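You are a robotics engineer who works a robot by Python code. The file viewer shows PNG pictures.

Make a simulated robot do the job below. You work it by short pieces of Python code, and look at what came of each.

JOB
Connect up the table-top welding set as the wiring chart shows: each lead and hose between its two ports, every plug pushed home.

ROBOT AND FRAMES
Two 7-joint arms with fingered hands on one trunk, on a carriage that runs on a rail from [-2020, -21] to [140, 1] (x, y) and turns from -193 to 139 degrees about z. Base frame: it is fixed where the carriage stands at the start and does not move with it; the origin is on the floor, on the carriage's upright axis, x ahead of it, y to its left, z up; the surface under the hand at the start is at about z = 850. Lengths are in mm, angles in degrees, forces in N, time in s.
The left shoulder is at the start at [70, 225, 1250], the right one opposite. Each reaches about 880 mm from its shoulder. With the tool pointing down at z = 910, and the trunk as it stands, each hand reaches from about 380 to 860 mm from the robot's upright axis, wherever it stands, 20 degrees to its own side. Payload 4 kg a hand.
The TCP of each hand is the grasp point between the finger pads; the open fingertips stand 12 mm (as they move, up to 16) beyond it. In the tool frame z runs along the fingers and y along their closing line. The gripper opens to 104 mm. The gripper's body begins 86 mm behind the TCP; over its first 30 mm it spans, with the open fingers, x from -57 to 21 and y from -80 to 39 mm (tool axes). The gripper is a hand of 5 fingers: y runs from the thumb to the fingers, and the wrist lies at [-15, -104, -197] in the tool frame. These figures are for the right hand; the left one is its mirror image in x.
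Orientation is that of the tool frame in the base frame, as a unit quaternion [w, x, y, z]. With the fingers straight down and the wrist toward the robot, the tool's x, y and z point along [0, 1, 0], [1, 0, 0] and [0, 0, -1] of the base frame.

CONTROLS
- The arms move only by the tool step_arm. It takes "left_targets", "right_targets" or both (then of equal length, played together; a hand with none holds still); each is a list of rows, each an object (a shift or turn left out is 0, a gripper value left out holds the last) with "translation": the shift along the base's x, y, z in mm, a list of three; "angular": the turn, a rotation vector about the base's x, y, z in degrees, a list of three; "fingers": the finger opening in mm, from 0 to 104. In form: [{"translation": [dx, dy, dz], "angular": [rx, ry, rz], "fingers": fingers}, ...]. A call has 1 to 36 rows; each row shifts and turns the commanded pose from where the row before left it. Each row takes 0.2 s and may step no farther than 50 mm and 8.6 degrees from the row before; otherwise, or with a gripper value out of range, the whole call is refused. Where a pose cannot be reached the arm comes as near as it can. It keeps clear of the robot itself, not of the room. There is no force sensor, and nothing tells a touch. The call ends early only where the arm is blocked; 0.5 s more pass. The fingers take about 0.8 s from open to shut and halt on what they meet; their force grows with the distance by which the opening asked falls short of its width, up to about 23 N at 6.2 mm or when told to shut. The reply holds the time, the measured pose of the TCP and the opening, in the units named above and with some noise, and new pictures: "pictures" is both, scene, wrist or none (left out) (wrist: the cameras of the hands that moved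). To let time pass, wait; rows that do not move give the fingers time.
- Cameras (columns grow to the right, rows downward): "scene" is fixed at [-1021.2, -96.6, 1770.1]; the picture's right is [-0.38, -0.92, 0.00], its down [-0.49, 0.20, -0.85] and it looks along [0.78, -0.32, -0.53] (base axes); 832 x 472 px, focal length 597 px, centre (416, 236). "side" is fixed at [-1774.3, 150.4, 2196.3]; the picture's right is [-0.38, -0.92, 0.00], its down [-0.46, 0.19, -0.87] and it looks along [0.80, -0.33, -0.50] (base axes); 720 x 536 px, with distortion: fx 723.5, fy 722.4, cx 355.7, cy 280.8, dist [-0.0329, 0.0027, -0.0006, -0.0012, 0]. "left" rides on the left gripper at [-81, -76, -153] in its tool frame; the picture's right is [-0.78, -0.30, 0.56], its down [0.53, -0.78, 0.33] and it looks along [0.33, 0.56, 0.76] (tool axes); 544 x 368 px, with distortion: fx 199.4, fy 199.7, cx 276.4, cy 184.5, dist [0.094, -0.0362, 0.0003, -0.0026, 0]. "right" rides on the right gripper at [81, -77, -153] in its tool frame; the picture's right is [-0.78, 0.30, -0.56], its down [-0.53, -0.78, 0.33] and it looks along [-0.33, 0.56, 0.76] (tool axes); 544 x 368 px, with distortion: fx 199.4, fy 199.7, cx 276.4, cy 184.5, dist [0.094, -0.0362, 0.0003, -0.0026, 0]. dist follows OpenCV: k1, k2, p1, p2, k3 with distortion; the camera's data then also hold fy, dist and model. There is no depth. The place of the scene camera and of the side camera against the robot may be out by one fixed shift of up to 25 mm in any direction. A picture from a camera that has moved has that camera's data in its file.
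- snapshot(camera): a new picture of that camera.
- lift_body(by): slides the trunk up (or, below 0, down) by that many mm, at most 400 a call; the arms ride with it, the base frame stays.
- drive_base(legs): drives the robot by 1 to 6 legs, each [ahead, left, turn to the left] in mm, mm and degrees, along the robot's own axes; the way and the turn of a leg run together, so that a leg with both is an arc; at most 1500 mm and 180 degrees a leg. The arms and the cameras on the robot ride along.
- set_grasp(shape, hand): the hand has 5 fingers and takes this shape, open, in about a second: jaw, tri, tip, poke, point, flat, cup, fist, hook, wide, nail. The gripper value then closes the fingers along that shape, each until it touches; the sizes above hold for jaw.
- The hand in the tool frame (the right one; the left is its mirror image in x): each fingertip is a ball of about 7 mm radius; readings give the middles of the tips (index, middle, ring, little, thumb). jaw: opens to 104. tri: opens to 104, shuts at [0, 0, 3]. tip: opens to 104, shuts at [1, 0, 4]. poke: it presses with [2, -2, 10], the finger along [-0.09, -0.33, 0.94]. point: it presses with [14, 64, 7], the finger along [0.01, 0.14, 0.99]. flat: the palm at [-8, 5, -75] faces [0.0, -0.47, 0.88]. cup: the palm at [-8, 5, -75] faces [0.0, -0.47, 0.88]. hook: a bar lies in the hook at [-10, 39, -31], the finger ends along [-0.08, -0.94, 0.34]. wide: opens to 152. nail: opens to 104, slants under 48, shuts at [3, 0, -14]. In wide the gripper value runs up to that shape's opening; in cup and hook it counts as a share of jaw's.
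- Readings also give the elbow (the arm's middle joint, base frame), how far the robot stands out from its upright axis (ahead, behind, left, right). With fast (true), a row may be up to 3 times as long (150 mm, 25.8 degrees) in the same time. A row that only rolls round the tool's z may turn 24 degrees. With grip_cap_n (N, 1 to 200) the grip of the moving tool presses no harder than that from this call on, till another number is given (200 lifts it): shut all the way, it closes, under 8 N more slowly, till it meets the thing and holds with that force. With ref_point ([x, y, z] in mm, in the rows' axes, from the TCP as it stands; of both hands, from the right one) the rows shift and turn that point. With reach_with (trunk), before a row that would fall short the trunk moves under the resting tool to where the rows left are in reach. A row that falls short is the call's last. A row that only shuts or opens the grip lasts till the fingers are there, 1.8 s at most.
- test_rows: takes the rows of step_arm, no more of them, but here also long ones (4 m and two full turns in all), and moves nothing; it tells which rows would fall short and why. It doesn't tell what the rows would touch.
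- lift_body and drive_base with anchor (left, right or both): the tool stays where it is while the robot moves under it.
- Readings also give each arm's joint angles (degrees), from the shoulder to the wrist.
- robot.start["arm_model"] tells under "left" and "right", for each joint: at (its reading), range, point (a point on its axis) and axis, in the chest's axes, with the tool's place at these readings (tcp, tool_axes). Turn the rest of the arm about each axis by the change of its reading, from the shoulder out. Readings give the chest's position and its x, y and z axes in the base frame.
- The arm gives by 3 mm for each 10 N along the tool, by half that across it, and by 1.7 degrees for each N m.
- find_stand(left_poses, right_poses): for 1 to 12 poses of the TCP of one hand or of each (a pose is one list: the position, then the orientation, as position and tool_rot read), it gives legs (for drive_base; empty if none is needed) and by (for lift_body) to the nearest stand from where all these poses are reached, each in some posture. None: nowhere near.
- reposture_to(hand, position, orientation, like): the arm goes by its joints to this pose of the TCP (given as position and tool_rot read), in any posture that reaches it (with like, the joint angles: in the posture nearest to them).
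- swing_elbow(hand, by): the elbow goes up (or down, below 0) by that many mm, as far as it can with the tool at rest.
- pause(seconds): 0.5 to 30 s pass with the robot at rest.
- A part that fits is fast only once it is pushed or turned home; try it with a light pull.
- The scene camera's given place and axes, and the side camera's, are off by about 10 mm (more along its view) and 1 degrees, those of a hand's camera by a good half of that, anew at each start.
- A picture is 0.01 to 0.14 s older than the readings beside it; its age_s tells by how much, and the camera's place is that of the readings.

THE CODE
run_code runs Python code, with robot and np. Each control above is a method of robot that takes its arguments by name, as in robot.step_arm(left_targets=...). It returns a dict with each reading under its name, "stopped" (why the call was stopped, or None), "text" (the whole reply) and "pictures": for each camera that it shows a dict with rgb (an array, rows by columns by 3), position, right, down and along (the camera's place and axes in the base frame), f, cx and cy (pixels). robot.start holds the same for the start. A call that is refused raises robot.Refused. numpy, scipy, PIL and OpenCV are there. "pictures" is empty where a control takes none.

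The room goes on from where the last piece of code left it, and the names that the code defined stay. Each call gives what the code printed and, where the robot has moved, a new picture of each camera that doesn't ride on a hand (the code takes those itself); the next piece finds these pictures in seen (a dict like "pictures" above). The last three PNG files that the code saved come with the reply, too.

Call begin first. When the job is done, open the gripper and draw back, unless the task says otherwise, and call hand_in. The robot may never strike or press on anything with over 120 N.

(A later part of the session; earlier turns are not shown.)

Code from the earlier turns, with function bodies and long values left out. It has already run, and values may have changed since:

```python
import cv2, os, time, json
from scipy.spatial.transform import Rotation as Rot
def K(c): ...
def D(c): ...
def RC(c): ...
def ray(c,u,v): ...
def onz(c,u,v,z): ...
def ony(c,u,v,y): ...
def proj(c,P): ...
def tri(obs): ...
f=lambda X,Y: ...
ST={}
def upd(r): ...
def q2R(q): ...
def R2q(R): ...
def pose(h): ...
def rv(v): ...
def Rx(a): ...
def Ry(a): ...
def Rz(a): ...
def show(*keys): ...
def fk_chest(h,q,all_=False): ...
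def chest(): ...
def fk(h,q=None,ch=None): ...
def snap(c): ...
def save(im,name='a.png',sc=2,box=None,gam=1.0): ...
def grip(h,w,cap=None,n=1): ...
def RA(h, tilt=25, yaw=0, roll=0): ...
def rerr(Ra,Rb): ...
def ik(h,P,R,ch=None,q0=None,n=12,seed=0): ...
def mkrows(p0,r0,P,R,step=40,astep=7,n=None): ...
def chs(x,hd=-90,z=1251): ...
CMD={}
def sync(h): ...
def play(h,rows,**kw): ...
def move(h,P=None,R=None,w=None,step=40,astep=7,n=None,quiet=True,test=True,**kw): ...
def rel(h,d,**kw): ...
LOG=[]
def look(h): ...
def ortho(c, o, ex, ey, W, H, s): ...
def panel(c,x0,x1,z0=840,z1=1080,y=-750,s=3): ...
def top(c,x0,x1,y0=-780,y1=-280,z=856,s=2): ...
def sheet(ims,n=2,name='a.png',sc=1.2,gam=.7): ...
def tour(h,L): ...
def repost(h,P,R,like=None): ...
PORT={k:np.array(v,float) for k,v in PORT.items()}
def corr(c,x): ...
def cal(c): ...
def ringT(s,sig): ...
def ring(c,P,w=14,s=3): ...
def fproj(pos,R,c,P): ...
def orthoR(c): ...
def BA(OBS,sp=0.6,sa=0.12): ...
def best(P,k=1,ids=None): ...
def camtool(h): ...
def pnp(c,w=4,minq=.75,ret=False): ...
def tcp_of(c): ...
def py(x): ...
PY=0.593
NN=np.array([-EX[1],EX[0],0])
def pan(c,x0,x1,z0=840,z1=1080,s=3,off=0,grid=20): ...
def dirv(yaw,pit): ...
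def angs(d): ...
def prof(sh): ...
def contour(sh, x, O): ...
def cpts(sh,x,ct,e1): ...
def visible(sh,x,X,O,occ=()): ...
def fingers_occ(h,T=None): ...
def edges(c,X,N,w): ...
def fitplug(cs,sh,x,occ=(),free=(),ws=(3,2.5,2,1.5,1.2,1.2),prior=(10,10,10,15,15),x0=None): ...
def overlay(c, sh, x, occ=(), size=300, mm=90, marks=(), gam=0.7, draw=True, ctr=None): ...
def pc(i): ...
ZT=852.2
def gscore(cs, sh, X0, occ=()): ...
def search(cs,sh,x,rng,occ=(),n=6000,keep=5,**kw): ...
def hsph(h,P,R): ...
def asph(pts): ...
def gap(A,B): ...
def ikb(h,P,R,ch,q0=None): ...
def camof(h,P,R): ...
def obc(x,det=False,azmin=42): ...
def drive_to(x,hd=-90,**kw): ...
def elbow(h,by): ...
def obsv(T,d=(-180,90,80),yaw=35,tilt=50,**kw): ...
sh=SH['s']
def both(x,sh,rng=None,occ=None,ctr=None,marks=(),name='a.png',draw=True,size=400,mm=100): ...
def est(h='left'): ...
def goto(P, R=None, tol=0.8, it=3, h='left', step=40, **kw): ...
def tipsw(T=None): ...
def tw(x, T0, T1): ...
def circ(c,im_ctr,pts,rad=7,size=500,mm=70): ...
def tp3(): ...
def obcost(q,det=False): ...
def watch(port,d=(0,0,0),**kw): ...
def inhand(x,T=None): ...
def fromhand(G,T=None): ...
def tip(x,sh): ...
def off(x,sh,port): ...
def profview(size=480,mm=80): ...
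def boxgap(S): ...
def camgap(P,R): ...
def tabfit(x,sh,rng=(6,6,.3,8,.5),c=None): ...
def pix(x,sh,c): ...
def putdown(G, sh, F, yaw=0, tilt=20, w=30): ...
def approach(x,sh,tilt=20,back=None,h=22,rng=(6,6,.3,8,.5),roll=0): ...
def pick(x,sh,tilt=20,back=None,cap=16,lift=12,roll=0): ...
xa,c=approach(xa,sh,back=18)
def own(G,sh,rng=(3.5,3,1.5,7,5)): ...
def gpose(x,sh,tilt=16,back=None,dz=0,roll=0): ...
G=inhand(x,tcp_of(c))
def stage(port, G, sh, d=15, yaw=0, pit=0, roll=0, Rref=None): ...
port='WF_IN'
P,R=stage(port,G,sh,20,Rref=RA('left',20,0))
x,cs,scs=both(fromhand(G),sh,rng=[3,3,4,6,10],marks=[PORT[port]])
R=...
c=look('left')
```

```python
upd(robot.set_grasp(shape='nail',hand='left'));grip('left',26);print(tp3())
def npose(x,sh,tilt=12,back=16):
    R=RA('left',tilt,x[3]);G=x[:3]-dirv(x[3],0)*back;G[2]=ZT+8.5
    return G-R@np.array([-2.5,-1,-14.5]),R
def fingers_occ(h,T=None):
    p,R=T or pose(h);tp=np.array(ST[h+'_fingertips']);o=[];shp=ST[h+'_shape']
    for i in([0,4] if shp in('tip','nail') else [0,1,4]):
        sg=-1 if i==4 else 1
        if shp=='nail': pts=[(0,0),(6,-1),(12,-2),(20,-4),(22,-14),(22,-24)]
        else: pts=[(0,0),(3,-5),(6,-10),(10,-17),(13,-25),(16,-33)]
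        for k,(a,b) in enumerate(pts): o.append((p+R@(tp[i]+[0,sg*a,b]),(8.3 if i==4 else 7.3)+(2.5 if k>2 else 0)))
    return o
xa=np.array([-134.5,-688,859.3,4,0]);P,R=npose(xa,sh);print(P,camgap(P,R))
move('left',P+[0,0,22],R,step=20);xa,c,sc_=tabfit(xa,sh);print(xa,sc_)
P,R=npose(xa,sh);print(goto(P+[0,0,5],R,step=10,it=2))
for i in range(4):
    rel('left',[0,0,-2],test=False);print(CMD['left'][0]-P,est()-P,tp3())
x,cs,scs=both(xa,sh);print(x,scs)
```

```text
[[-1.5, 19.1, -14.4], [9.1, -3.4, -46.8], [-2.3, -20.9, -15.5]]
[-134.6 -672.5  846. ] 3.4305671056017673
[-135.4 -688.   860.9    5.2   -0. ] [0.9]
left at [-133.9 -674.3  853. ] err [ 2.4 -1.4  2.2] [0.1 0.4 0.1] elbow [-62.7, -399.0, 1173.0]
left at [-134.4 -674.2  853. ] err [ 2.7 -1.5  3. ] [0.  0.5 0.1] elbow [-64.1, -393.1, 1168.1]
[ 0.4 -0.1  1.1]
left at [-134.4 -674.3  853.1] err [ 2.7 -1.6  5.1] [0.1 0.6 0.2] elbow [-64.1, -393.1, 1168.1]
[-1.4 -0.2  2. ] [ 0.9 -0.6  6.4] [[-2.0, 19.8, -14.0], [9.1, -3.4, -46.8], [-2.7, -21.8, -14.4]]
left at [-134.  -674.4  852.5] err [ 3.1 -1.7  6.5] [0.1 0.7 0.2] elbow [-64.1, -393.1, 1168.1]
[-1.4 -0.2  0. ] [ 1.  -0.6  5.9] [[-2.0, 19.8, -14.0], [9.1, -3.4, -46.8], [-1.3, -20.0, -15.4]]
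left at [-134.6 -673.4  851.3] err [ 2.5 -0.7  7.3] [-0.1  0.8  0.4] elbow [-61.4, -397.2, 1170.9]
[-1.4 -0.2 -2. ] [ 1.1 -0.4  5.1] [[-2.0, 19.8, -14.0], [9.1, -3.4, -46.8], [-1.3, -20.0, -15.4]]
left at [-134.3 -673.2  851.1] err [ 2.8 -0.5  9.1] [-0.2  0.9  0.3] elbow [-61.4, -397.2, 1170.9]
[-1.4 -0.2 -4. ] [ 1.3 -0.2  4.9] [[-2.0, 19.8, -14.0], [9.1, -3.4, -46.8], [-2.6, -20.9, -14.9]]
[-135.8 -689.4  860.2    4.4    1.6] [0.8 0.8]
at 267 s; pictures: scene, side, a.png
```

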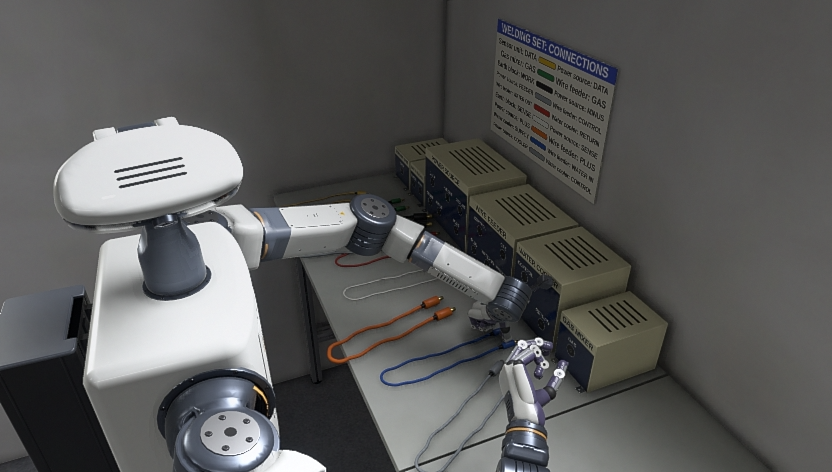

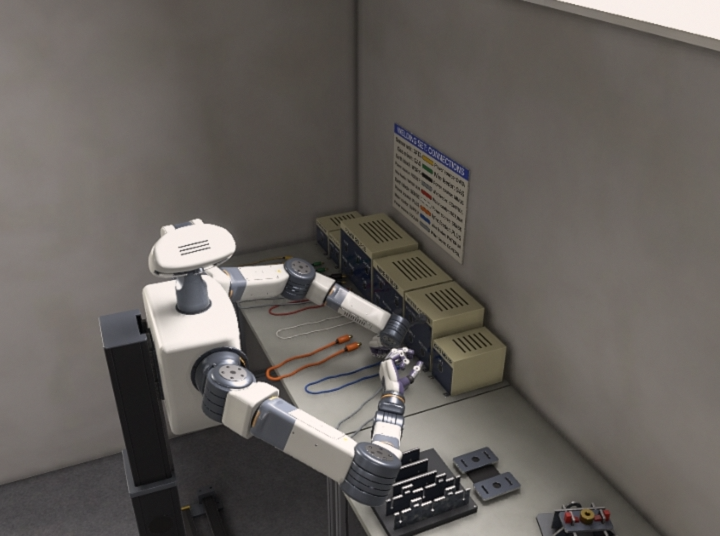

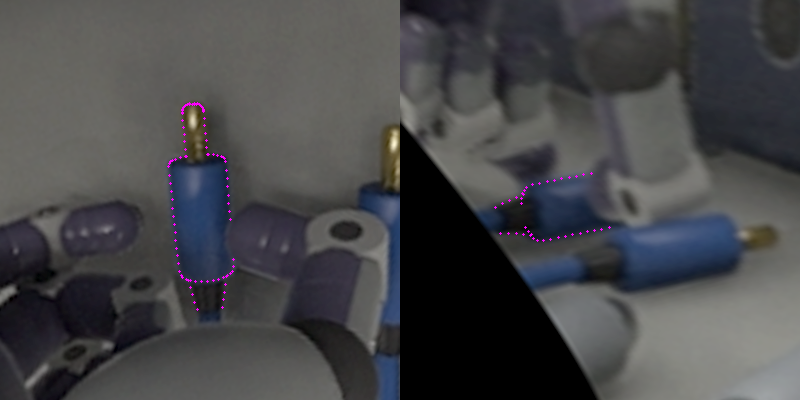

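```python
rel('left',[0,15,55],step=12)
upd(robot.set_grasp(shape='tip',hand='left'));grip('left',28)
watch('WC_SUPPLY',d=(-70,40,-45))
xa,c=approach(xa,sh,tilt=18,back=16)
def pinchpt(G):
    # plug axis where it passes the fingertips, tool frame
    return G[0]+G[1]*(0-G[0][0])/G[1][0]
def meas(G,sh,rng=(2.5,2.5,3,5,7),**kw):
    x,cs,scs=both(fromhand(G),sh,rng=rng,**kw);T=tcp_of(cs[0]);return inhand(x,T),x,cs,scs
P,R=gpose(xa,sh,18,16)
goto(P+[0,0,4],R,step=10,it=2);rel('left',[0,0,-6.5],step=3,test=False)
G=inhand(xa);G,x,cs,scs=meas(G,sh,name=None);print('open',pinchpt(G),x,scs,tp3(),est()-P)
grip('left',0,cap=5);G,x,cs,scs=meas(G,sh,name=None);print('shut',pinchpt(G),x,scs,tp3(),ST['left_width'])
rel('left',[0,0,20],step=5,test=False);t=[]
for i in range(4):
    G,x,cs,scs=meas(G,sh,name=None);print(ST['t'],pinchpt(G),x,scs,tp3(),ST['left_width']);t.append(overlay(cs[1],sh,x,size=350,mm=80,draw=(i==0)))
    if i<3: rel('left',[0,25,25]);rel('left',[0,-25,-25]);upd(robot.pause(seconds=4))
sheet(t,4,'a.png',1,gam=1)
```

```text
plug [-136.7 -688.9  861.3    5.1    0. ] [0.9] gap 25
left at [-138.7 -673.7  862.3] err [-1.1 -1.8  2.6] [-0.2  0.2 -0.1] elbow [-47.0, -391.7, 1174.0]
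open [0.  2.9 3.1] [-135.5 -688.9  860.3    4.2    1.6] [0.9 0.8] [[0.0, 20.6, 4.0], [9.1, -3.4, -46.8], [-0.4, -21.8, 3.0]] [-2.4 -0.9 -1.2]
shut [ 0.  -1.4  2.6] [-141.1 -687.9  859.7    3.     0.1] [0.8 0.8] [[-0.3, 11.1, 4.3], [9.3, -2.3, -52.4], [-1.4, -13.8, 3.7]] 8.3
278.8 [ 0.  -0.1  4.9] [-137.7 -687.5  876.8    1.2    2.3] [0.8 0.8] [[-1.2, 12.1, 4.7], [8.4, -4.0, -53.9], [0.5, -14.4, 2.9]] 7.7
left at [-136.7 -671.2  883.7] err [0.9 0.7 4. ] [0.2 0.1 0.1] elbow [-38.5, -392.3, 1185.5]
285.2 [ 0.  -0.5  4.4] [-137.4 -686.4  881.2    3.     5.3] [0.8 0.8] [[-0.6, 12.0, 3.6], [7.6, -4.2, -52.7], [-0.9, -14.4, 3.4]] 9.8
291.0 [ 0.  -0.3  3.9] [-136.8 -686.1  878.8    3.2    5.8] [0.9 0.8] [[-0.6, 12.0, 3.6], [7.6, -4.2, -52.7], [-0.9, -14.4, 3.4]] 10.9
297.3 [ 0.  -0.9  3. ] [-140.  -686.1  876.7    4.1    4.6] [0.9 0.8] [[-0.6, 12.0, 3.6], [7.6, -4.2, -52.7], [-0.9, -14.4, 3.4]] 10.9
at 297 s; pictures: scene, side, a.png
```

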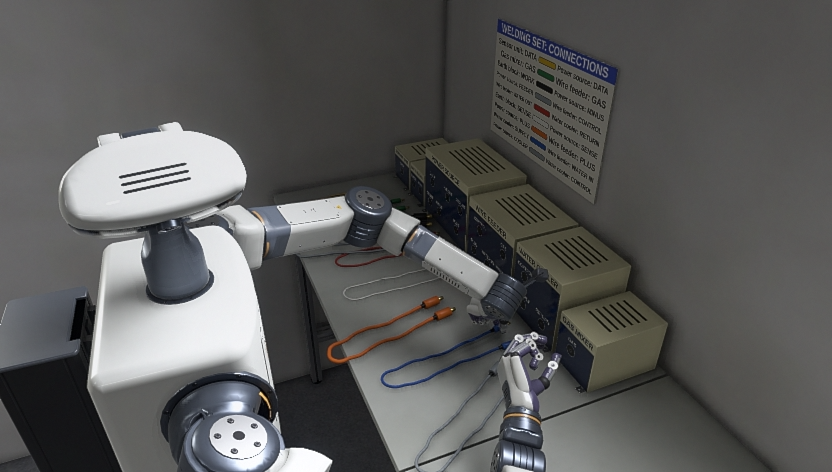

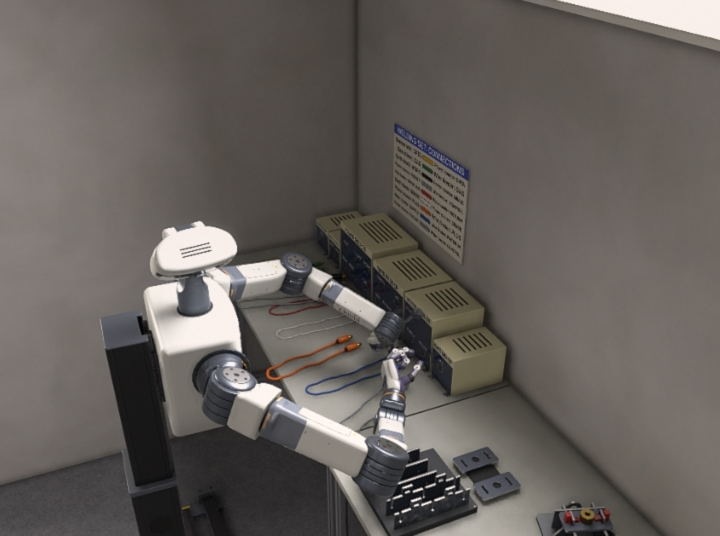

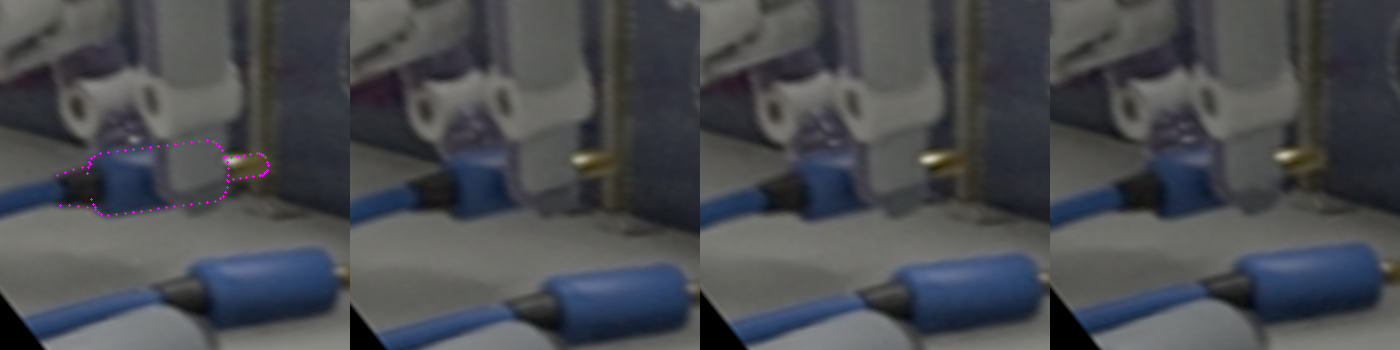

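```python
def held():
    t=np.array(ST['left_fingertips']);return t[0,1]-t[4,1]
def carry(L,step=20,astep=4,minsep=17):
    for P,R in L:
        if not move('left',P,R,step=step,astep=astep): return False
        if held()<minsep: print('LOST at',P,held());return False
    print('carried; tips apart',round(held(),1),'width',ST['left_width']);return True
port='WF_IN'
P,R=stage(port,G,sh,16,Rref=RA('left',18,0));print(P,camgap(P-NN*30,R))
ok=carry([([-130,-650,940],None),([-60,-590,970],RA('left',18,10)),([80,-580,960],None),(P+[5,60,25],R),(P,R)])
if ok:
    watch(port,d=(0,0,-10))
    G,x,cs,scs=meas(G,sh,(3,3,4,8,12),marks=[PORT[port]]);print(x,scs,off(x,sh,port),pnp(LOG[-1],ret=True)[1:],pinchpt(G))
```

```text
[  67.5 -702.8  899.5] 12.999229843523722
left at [-130.1 -649.3  936.8] err [-0.1  0.7 -3.2] [0.  0.1 0. ] elbow [-6.5, -384.6, 1211.6]
carried; tips apart 26.0 width 9.2
right at [-165.5 -642.7 1094.3] err [-2.6  1.4  1.7] [-0.   0.3 -0. ] elbow [-619.4, -383.3, 1121.9]
[  66.1 -718.4  898.     1.6   11.3] [0.8 0.8] [-0.4 17.1  4.1  1.  11.3] (4, array([-1. , -0.3,  2.2, -0. ,  0. , -0. ])) [ 0.  -1.   4.2]
at 308 s; pictures: scene, side, a.png
```

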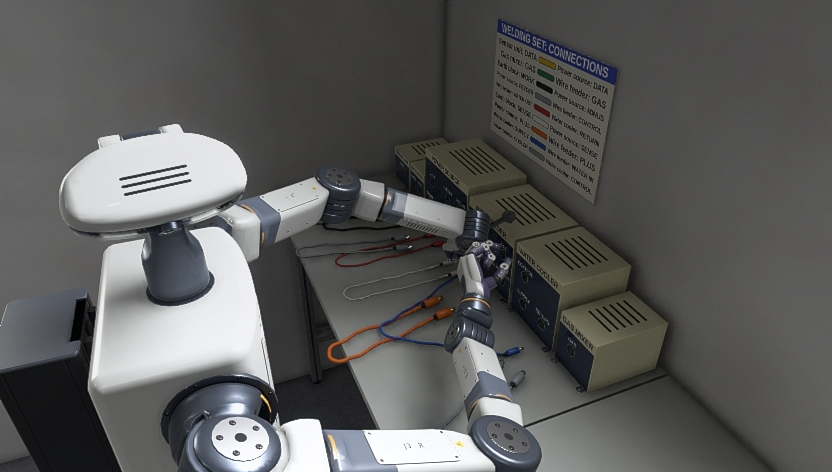

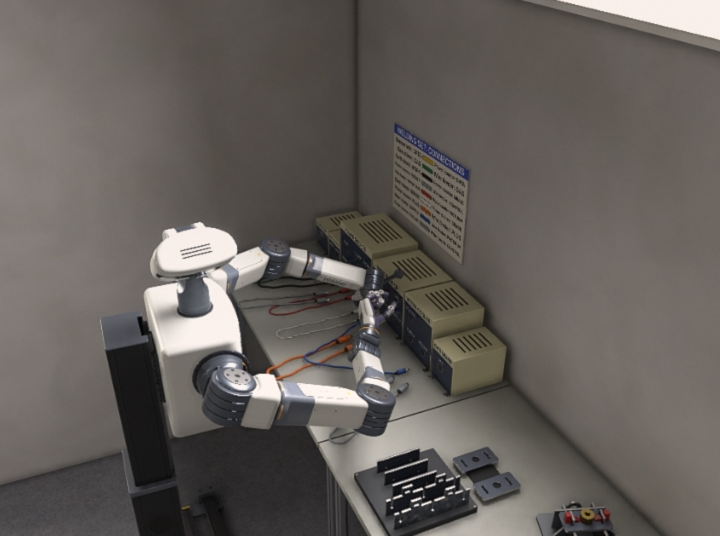

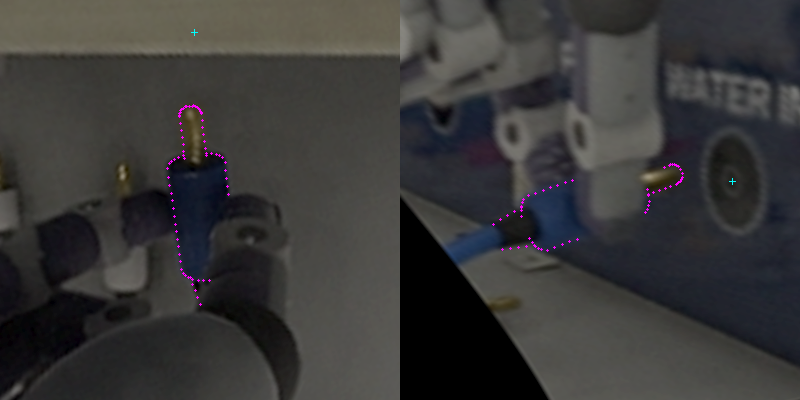

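```python
def relevel(x0,y0,sh,tilt=34,yaw=0,cap=9):
    R1=CMD['left'][1];pc_=np.array([0,-1,3.6]);Gp=np.array([x0,y0,ZT+max(sh[0],7)])
    move('left',Gp+[0,0,22]-R1@pc_,step=12);e=est()-CMD['left'][0]
    R=RA('left',tilt,yaw);move('left',Gp+[0,0,8]-R@pc_-e,R,step=5,astep=5)
    e=est()-CMD['left'][0];move('left',Gp+[0,0,-1.5]-R@pc_-e,step=3);print('down',est()+R@pc_-Gp,held())
    grip('left',0,cap=cap,n=2);rel('left',[0,0,12],step=4,test=False)
    return (R.T@dirv(yaw,0)*16+pc_,R.T@dirv(yaw,0))
rel('left',[0,15,0])
G=relevel(67,-685,sh,34,0.6,cap=8)
P,R=stage(port,G,sh,14,Rref=RA('left',31,0.6),pit=-3);print(camgap(P-NN*28,R))
carry([(P+[0,10,-10],None),(P,R)])
G,x,cs,scs=meas(G,sh,(3,3,4,8,12),marks=[PORT[port]]);print(x,scs,off(x,sh,port),pnp(LOG[-1],ret=True)[1:],pinchpt(G))
```

```text
left at [  68.8 -685.1  863.5] err [ 0.5 -0.3  4.1] [-0.2 -0.1  0.3] elbow [84.8, -310.4, 1174.3]
down [ 0.1 -0.9  0.8] 24.3
31.933565389907358
LOST at [  67.6 -693.4  891.2] 10.1
[  65.5 -702.7  892.8    9.   -14.4] [0.3 0.4] [  0.8  33.2  -7.2   8.4 -14.4] (4, array([-0.6, -0.4,  1.5, -0. , -0.1, -0. ])) [ 0.  -4.3 -5.5]
at 316 s; pictures: scene, side, a.png
```

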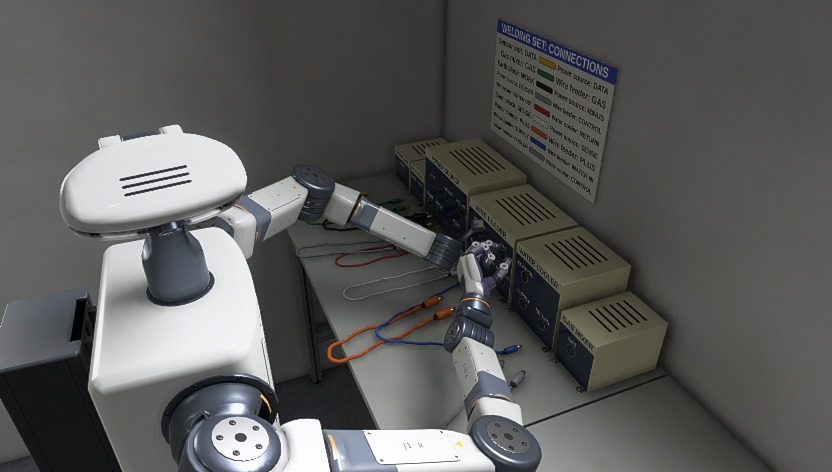

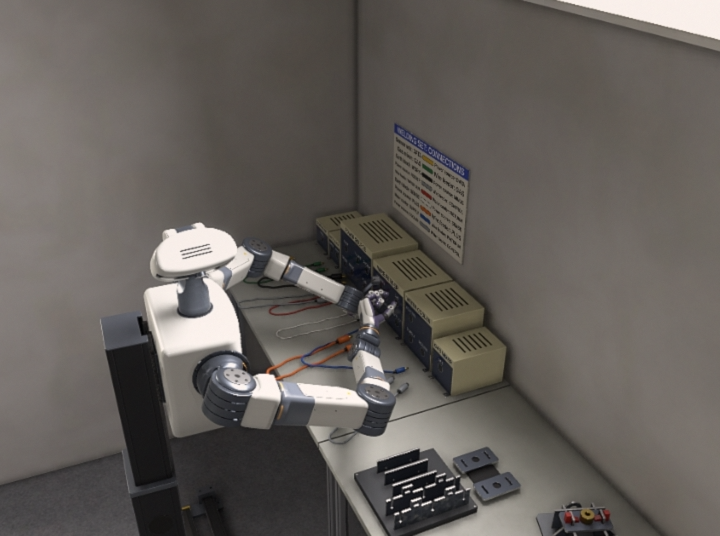

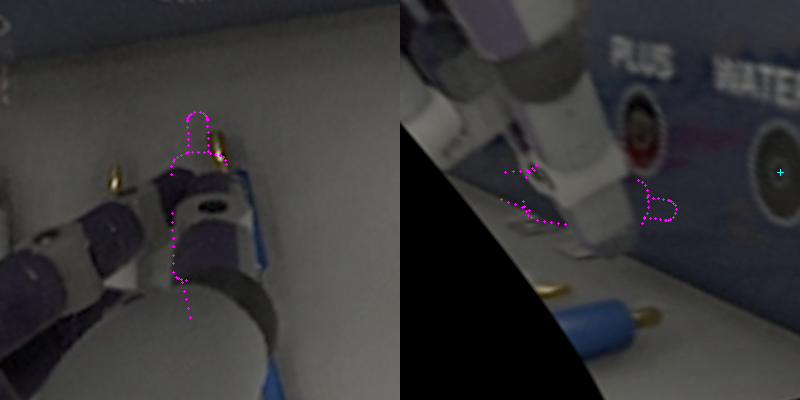

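```python
grip('left',28,cap=200)
move('left',[70,-670,895],RA('left',20,5))
xa=np.array([68,-697,859,8,0]);xa,c,sc_=tabfit(xa,sh,(12,12,.3,15,.5));print(xa,sc_)
def pick(x,sh,tilt=20,back=None,cap=5,lift=12,roll=0,press=2.5):
    P,R=gpose(x,sh,tilt,back,roll=roll)
    goto(P+[0,0,4],R,step=10,it=2);rel('left',[0,0,-4-press],step=3,test=False)
    x,c,sc_=tabfit(x,sh,(3,3,.3,3,.5));G=inhand(x,tcp_of(c));print('down',est()-P,pinchpt(G))
    grip('left',0,cap=cap,n=2);h0=held()
    rel('left',[0,0,lift],step=4,test=False)
    G=(G[0]+[0,-1-pinchpt(G)[1],0],G[1])
    x,c,scs=own(G,sh);G=inhand(x,tcp_of(c));print('picked: tips apart',round(h0,1),round(held(),1),'pinch',pinchpt(G),scs)
    return G,x,c
xa,c=approach(xa,sh,tilt=21,back=17,rng=(3,3,.3,4,.5))
G,x,c=pick(xa,sh,21,17)
P,R=stage(port,G,sh,22,Rref=RA('left',21,0.6),pit=-3);print(camgap(P-NN*36,R))
carry([(P+[0,5,-10],R),(P,R)],step=12)
G,x,cs,scs=meas(G,sh,(3,3,4,8,12),marks=[PORT[port]]);print(x,scs,off(x,sh,port),pnp(LOG[-1],ret=True)[1:],pinchpt(G))
```

```text
[  71.6 -700.9  861.4   12.9   -0. ] [0.9]
plug [  72.2 -702.6  859.3   12.6    0.2] [0.9] gap 12
left at [  70.2 -684.6  862.6] err [0.6 0.1 3.9] [0.1 0.2 0.4] elbow [39.4, -350.2, 1177.2]
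down [0.3 1.1 0.6] [ 0.  -1.   2.4]
picked: tips apart 27.5 25.5 pinch [ 0.  -1.7  2.7] [0.9]
15.699947209692937
carried; tips apart 18.9 width 8.2
[  63.1 -712.2  894.6    2.8  -23.5] [0.4 0.3] [ -3.1  24.3  -7.4   2.2 -23.5] (4, array([-0.6, -0.6,  1.5, -0. , -0.1, -0. ])) [ 0.  -6.4 -0.9]
at 328 s; pictures: scene, side, a.png
```

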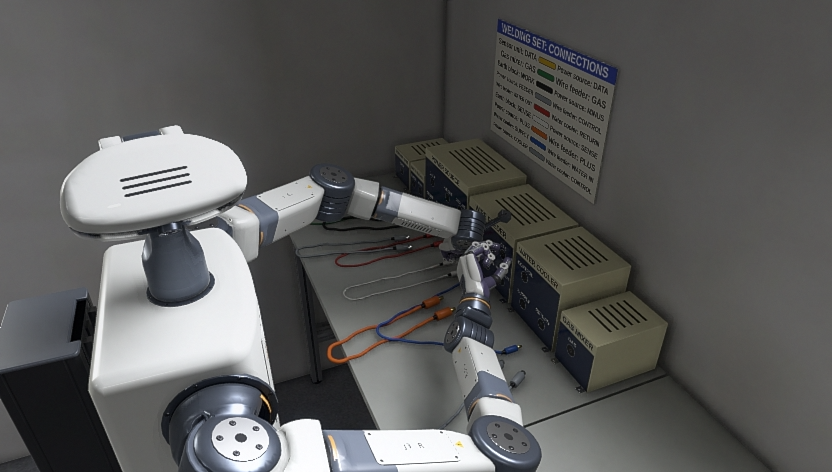

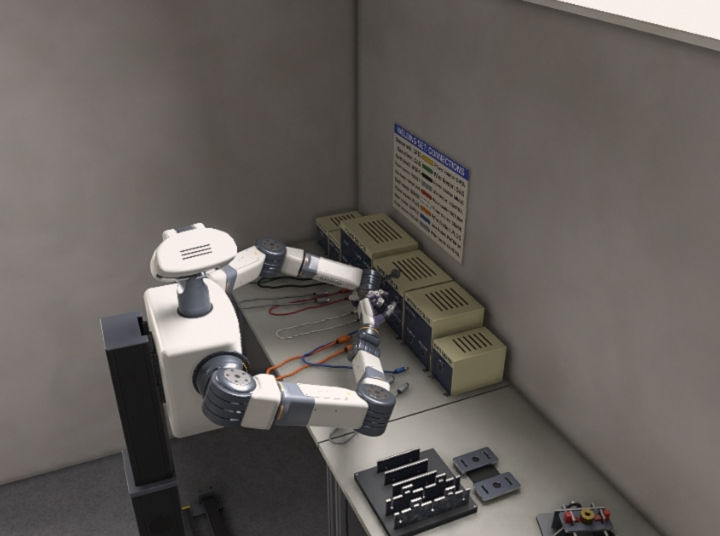

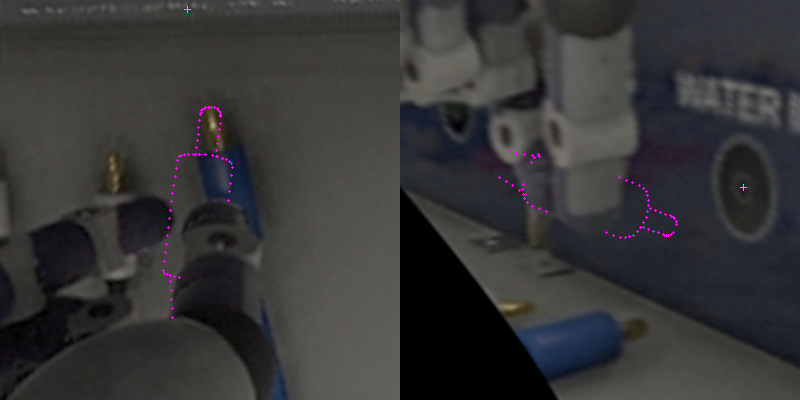

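```python
print(ST['left_width'],tp3(),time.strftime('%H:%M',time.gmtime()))
grip('left',28,cap=200)
move('left',[70,-665,905],RA('left',20,10))
upd(robot.set_grasp(shape='tri',hand='left'));grip('left',28)
xa,c,sc_=tabfit(xa,sh,(12,12,.3,15,.5));print(xa,sc_)
def gpose(x,sh,tilt=16,back=None,dz=0,roll=0):
    back=sh[1]-12 if back is None else back
    R=RA('left',tilt,x[3],roll);G=x[:3]-dirv(x[3],x[4])*back
    G[2]=max(ZT+6.7+(9.2*abs(np.sin(np.radians(tilt))) if ST['left_shape']=='tri' else 0),G[2]-3)+dz
    return G-R@np.array([0,-1.,3.6]),R
o=approach(xa,sh,tilt=22,back=17,rng=(3,3,.3,4,.5));xa,c=o
G,x,c=pick(xa,sh,22,17,cap=4,lift=4,press=1.5)
move('left',CMD['left'][0]+[3,62,0],RA('left',22,3),step=15);print(held())
rel('left',[0,0,-1]);grip('left',28,cap=200);rel('left',[0,0,25],step=12)
c=cal(look('left'));save(top(c,-60,180,-760,-520,859,2.5),'a.png',1,gam=.7)
```

```text
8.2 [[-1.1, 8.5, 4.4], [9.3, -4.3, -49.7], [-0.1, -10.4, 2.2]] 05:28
[  72.3 -709.   861.    14.1    0.1] [0.9]
camera gap too small 8.76969936091615
Traceback (most recent call last):
  File "code49", line 12, in <module>
    o=approach(xa,sh,tilt=22,back=17,rng=(3,3,.3,4,.5));xa,c=o
                                                        ^^^^
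TypeError: cannot unpack non-iterable NoneType object
at 333 s; pictures: scene, side
```

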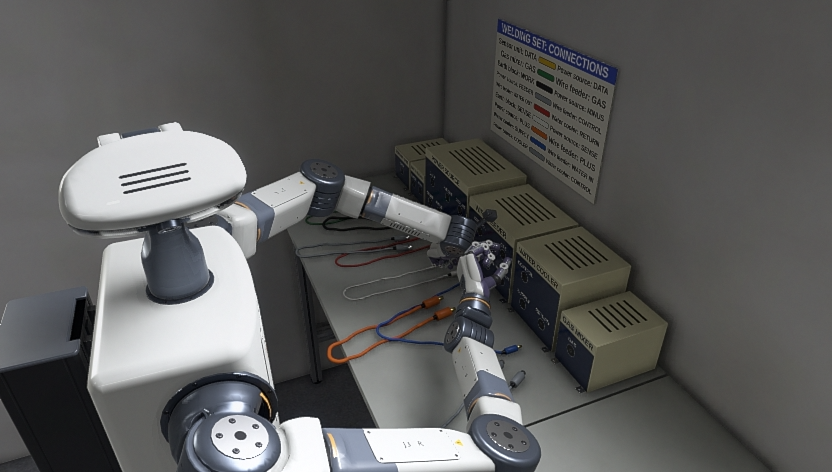

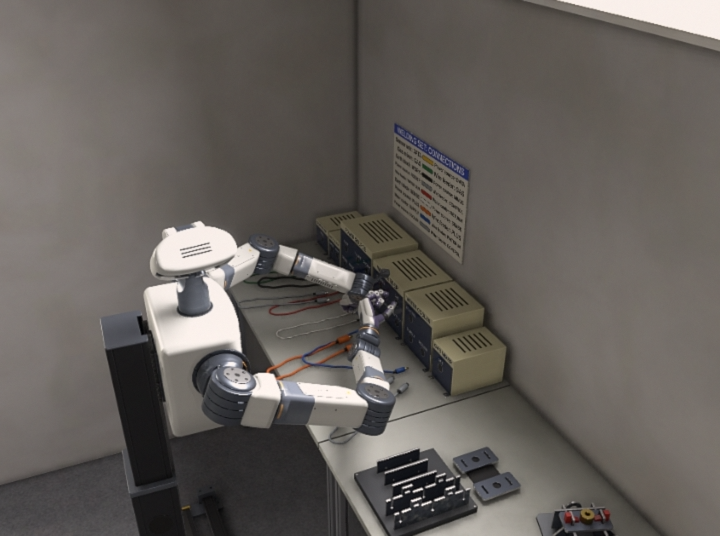

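```python
xq=xa.copy();xq[3]=7;xq[0]-=2
P,R=gpose(xq,sh,24,17);print(camgap(P,R))
move('left',P+[0,0,20],R,step=15);goto(P+[0,0,4],R,step=10,it=2);rel('left',[0,0,-5],step=3,test=False)
grip('left',0,cap=4,n=3);print(held(),tp3())
move('left',CMD['left'][0]+[5,64,3],RA('left',24,3),step=10);print(held())
grip('left',28,cap=200);rel('left',[0,0,25],step=12)
c=cal(look('left'));save(top(c,-60,180,-760,-520,859,2.5),'a.png',1,gam=.7)
```

```text
23.361905127850633
left at [  69.  -690.2  869.9] err [-2.   2.1  0.8] [-0.1  0.3 -0. ] elbow [59.1, -337.9, 1178.3]
left at [  69.7 -690.1  866.1] err [-1.3  2.2  2. ] [-0.2  0.1 -0.1] elbow [50.4, -337.4, 1178.0]
23.8 [[-9.1, 8.9, 3.9], [9.3, 11.0, 4.5], [0.3, -14.9, 3.1]]
left at [  76.8 -625.8  870.3] err [0.8 2.5 3.2] [-0.3  0.  -0. ] elbow [109.0, -290.5, 1194.8]
12.5
at 342 s; pictures: scene, side, a.png
```

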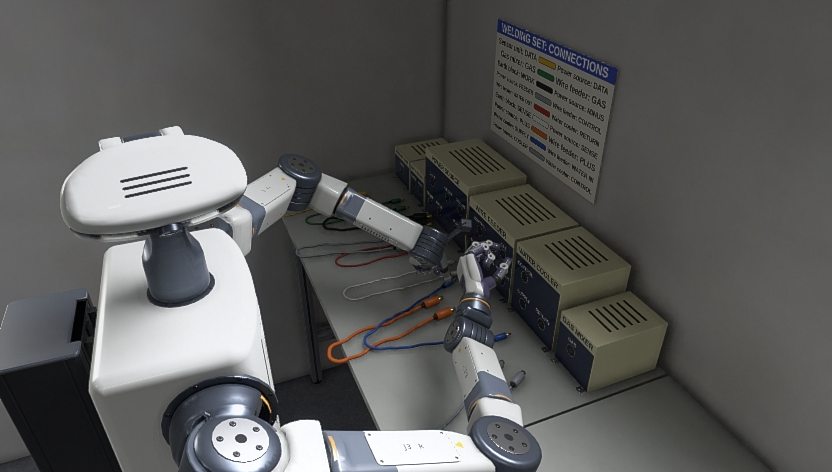

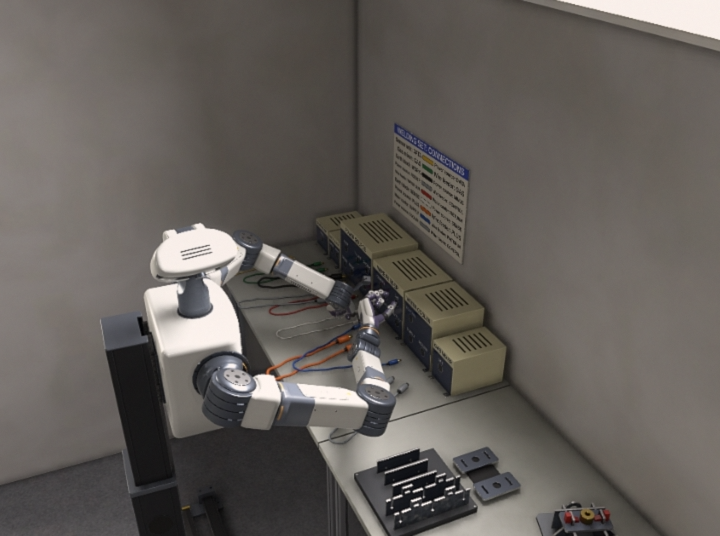

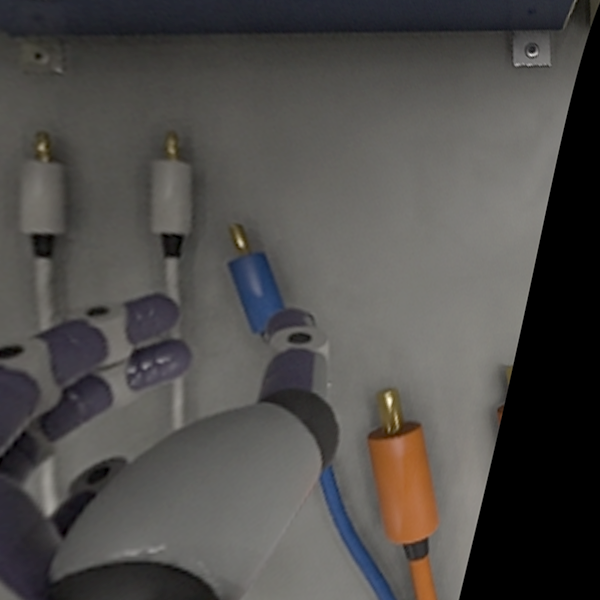

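```python
rel('left',[0,0,10])
upd(robot.set_grasp(shape='tip',hand='left'));grip('left',25)
watch('WF_IN',d=(0,90,-30))
xa=np.array([82,-658,859,20,0.]);xa,c=approach(xa,sh,tilt=22,back=16,rng=(5,5,.3,8,.5))
im=top(c,60,180,-680,-560,854.5,5).copy()
for xx in range(70,180,10): cv2.line(im,((180-xx)*5,0),((180-xx)*5,10),(255,255,0));cv2.putText(im,str(xx),((180-xx)*5-10,22),0,.35,(255,255,0))
save(im,'b.png',1,gam=.7)
P,R=gpose(xa,sh,22,16,roll=-2)
goto(P+[0,0,4],R,step=10,it=2);rel('left',[0,0,-5.5],step=3,test=False)
x,cs,scs=both(xa,sh);print(x,scs,est()-P)
```

```text
plug [  80.1 -656.4  859.2   19.6    0.3] [0.9] gap 45
left at [  74.8 -639.3  864.6] err [0.5 1.3 2.7] [-0.2  0.3  0.3] elbow [64.8, -335.0, 1177.2]
[  80.4 -656.9  860.5   18.     2.9] [0.9 0.7] [-1.1  0.9  1.2]
at 351 s; pictures: scene, side, b.png, a.png
```

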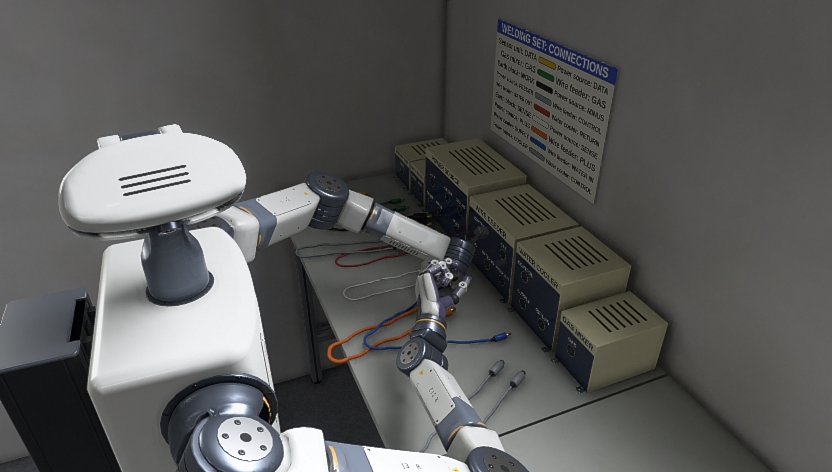

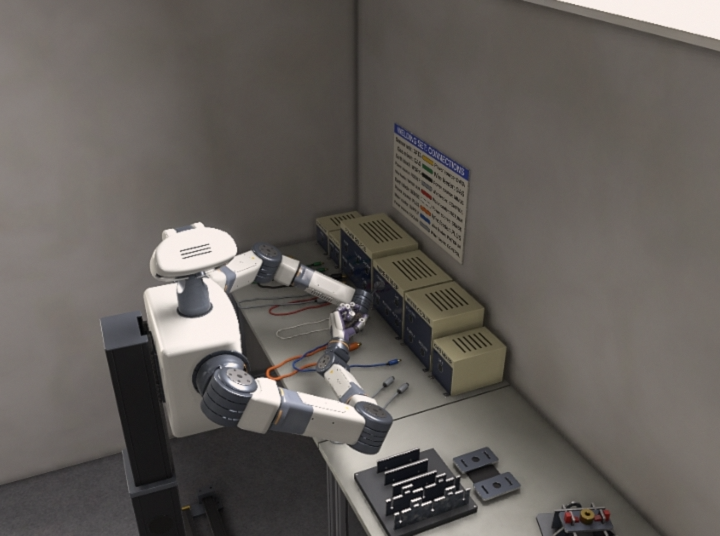

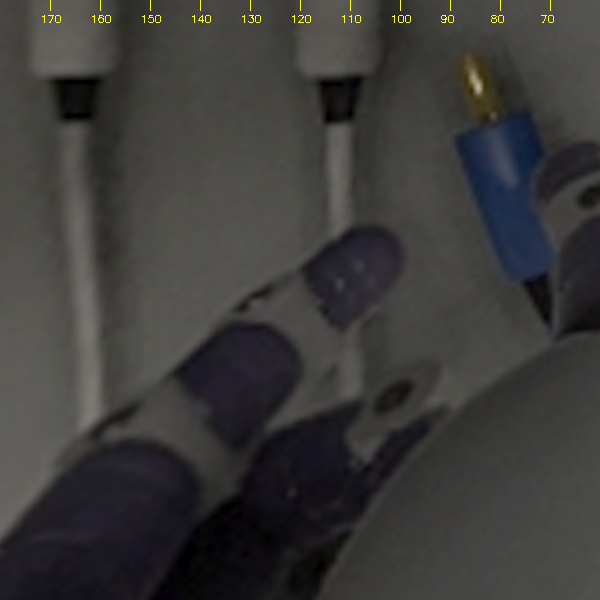

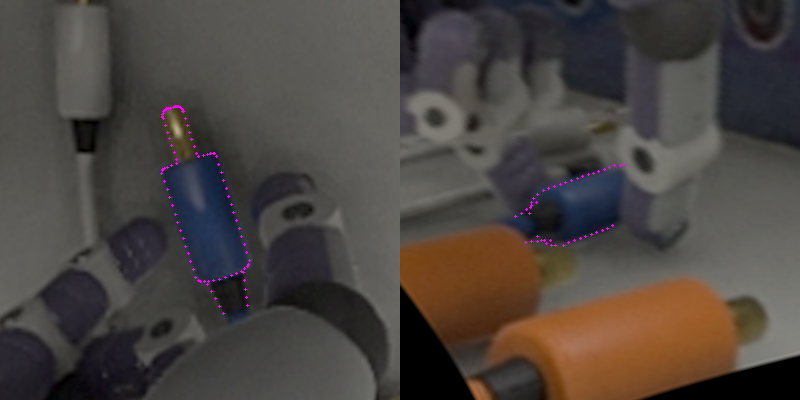

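```python
PCN=np.array([0,-1.,3.6])
e=est()-CMD['left'][0];e[2]=0.6
zc=est()[2]   # TCP height at table contact
G=inhand(xa,tcp_of(cs[0]))
grip('left',0,cap=4,n=2);print('shut',held())
R=RA('left',22,3,-2);Pc=np.array([111,-620,0])-R@PCN-e;Pc[2]=zc-e[2]
rel('left',[0,0,10],step=5,test=False);move('left',Pc+[0,0,8],R,step=15,astep=6,test=False);print('over',held())
G,x,cs,scs=meas(G,sh,name='b.png');print(x,pinchpt(G),scs)
if held()>20:
    grip('left',0,cap=1.5)
    for dz in(4,1,-2,-3.5):
        move('left',Pc+[0,0,dz],test=False);print(dz,round(held(),1),round(pose('left')[0][2]-zc,1))
    grip('left',0,cap=6,n=2)
    G,x,cs,scs=meas(G,sh,(3,3,5,6,8));print(x,pinchpt(G),scs,tp3())
```

```text
shut 24.9
over 25.3
[ 108.6 -637.8  866.8    2.     4. ] [ 0.  -1.7  4.7] [0.8 0.8]
left at [ 110.8 -620.2  870. ] err [-1.3  0.2  3.1] [-0.1  0.1  0.1] elbow [112.5, -285.1, 1197.0]
4 15.1 6.5
left at [ 111.6 -620.4  869.9] err [-0.5  0.   6. ] [-0.2  0.1  0.1] elbow [115.4, -283.9, 1195.3]
1 14.4 6.4
left at [ 111.5 -620.3  869.6] err [-0.6  0.1  8.7] [-0.4 -0.   0.1] elbow [115.4, -283.9, 1195.3]
-2 15.5 6.1
left at [ 111.6 -620.4  869.5] err [-0.5  0.  10.1] [-0.4 -0.   0.1] elbow [115.4, -283.9, 1195.3]
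-3.5 15.5 6.0
[ 113.  -640.1  858.5   12.4   -0.1] [ 0.  -2.1 10.9] [0.9 0.7] [[-1.2, 4.3, 2.5], [9.0, -3.4, -55.7], [-1.6, -10.7, 2.4]]
at 360 s; pictures: scene, side, b.png, a.png
```

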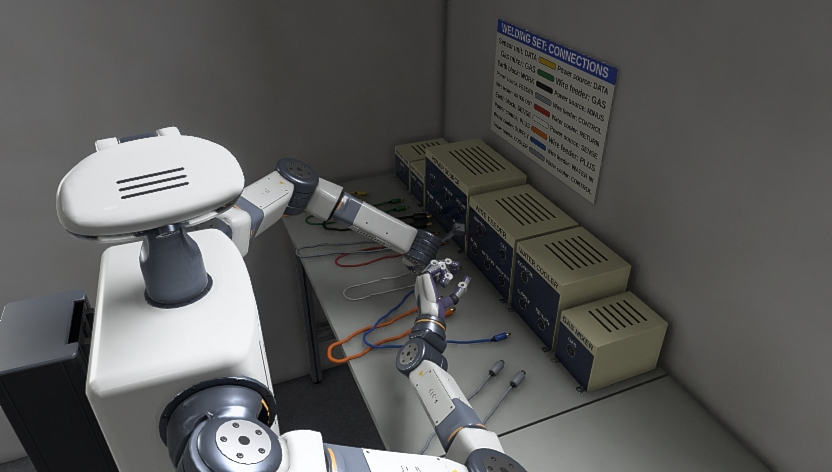

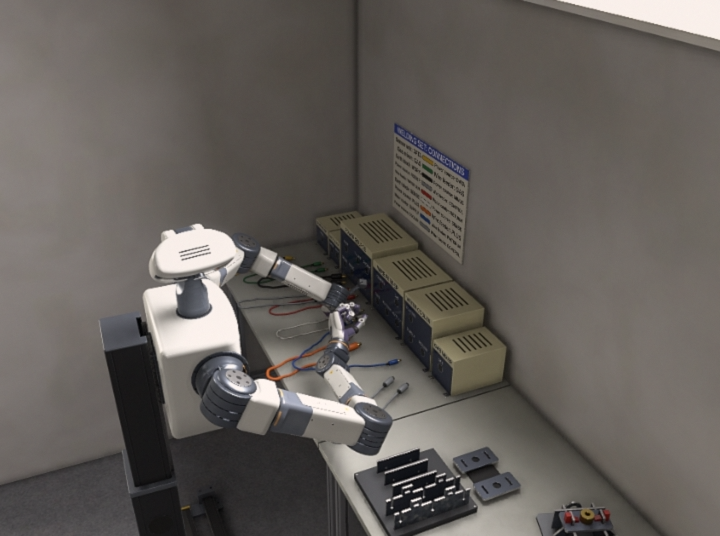

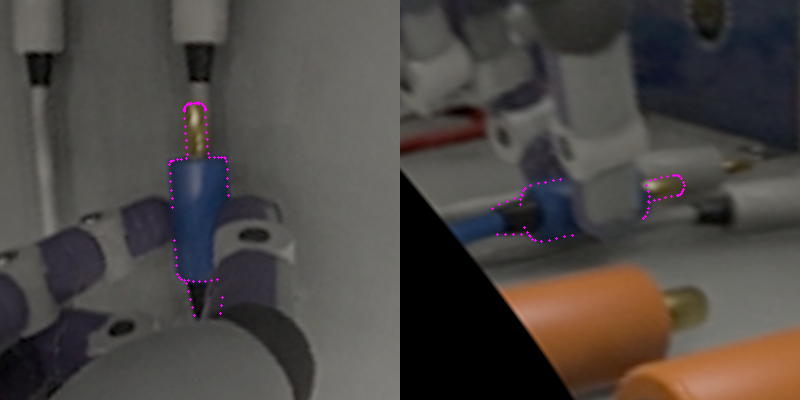

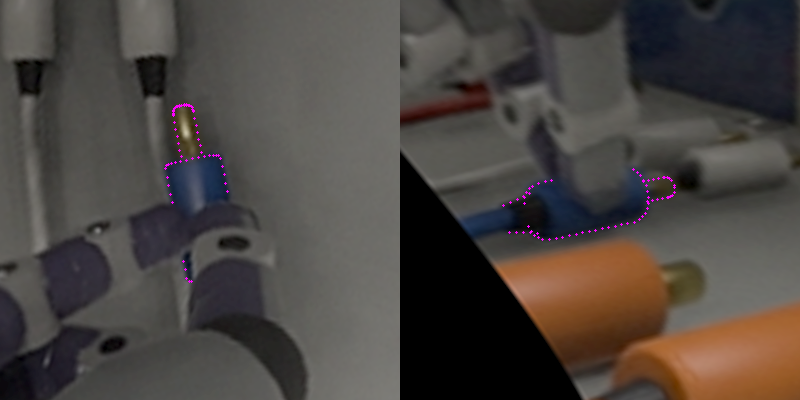

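```python
rel('left',[0,0,38],step=13,test=False)
upd(robot.set_grasp(shape='tri',hand='left'));grip('left',27,cap=200)
xa=np.array([113,-640,859,12,0.]);xa,c,sc_=tabfit(xa,sh,(8,8,.3,12,.5));print(xa,sc_)
for t_ in(0,3,6): print(t_,camgap(*gpose(xa,sh,t_,17,roll=-1)))
save(top(c,40,190,-700,-550,857,3),'b.png',1,gam=.7)
```

```text
[ 114.7 -640.7  859.3   25.7    0.1] [0.9]
0 -12.764016879895621
3 -4.366136938803493
6 4.281583637147985
at 364 s; pictures: scene, side, b.png
```

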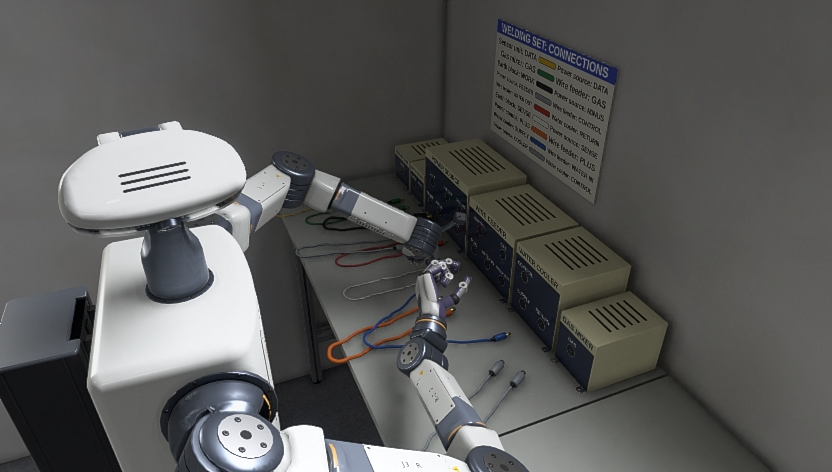

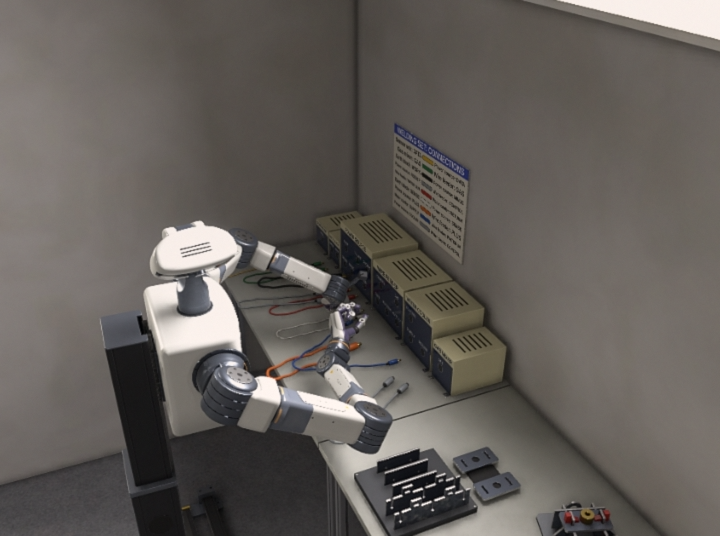

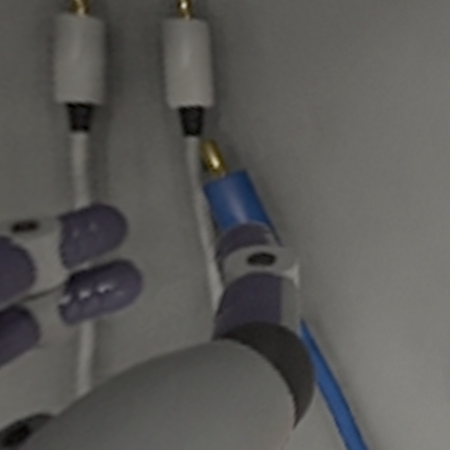

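```python
def gpose(x,sh,tilt=16,back=None,dz=0,roll=0,yaw=None):
    back=sh[1]-12 if back is None else back
    R=RA('left',tilt,x[3] if yaw is None else yaw,roll);G=x[:3]-dirv(x[3],x[4])*back
    G[2]=max(ZT+6.7+(9.2*abs(np.sin(np.radians(tilt))) if ST['left_shape']=='tri' else 0),G[2]-3)+dz
    return G-R@PCN,R
grip('left',32)
P,R=gpose(xa,sh,4,17,roll=-1,yaw=12);print(camgap(P,R),P)
assert camgap(P,R)>10
move('left',P+[0,0,25],R,step=15);goto(P+[0,0,4],R,step=10,it=2);rel('left',[0,0,-7],step=3,test=False);print('down',est()-P)
grip('left',0,cap=8,n=2);print(tp3(),est()-P)
G=(np.array([-17,-1,4.5]),np.array([-1,0,.07])/np.hypot(1,.07))
rel('left',[0,0,15],step=5,test=False)
G,x,cs,scs=meas(G,sh,(4,3,4,10,8));print(x,pinchpt(G),scs,tp3())
```

```text
12.237143116867514 [ 108.2 -624.9  863.1]
down [ 0.1  1.1 -0.7]
[[-8.2, 9.5, 4.5], [9.7, 13.1, 4.4], [-0.4, -18.7, 3.5]] [ 0.   1.3 -0.5]
[ 110.  -642.2  879.    20.4    7.2] [ 0.  -4.8 -0.9] [0.8 0.8] [[-9.3, 9.2, 4.0], [8.6, 5.8, 4.3], [0.0, -17.4, 3.8]]
at 370 s; pictures: scene, side, a.png
```

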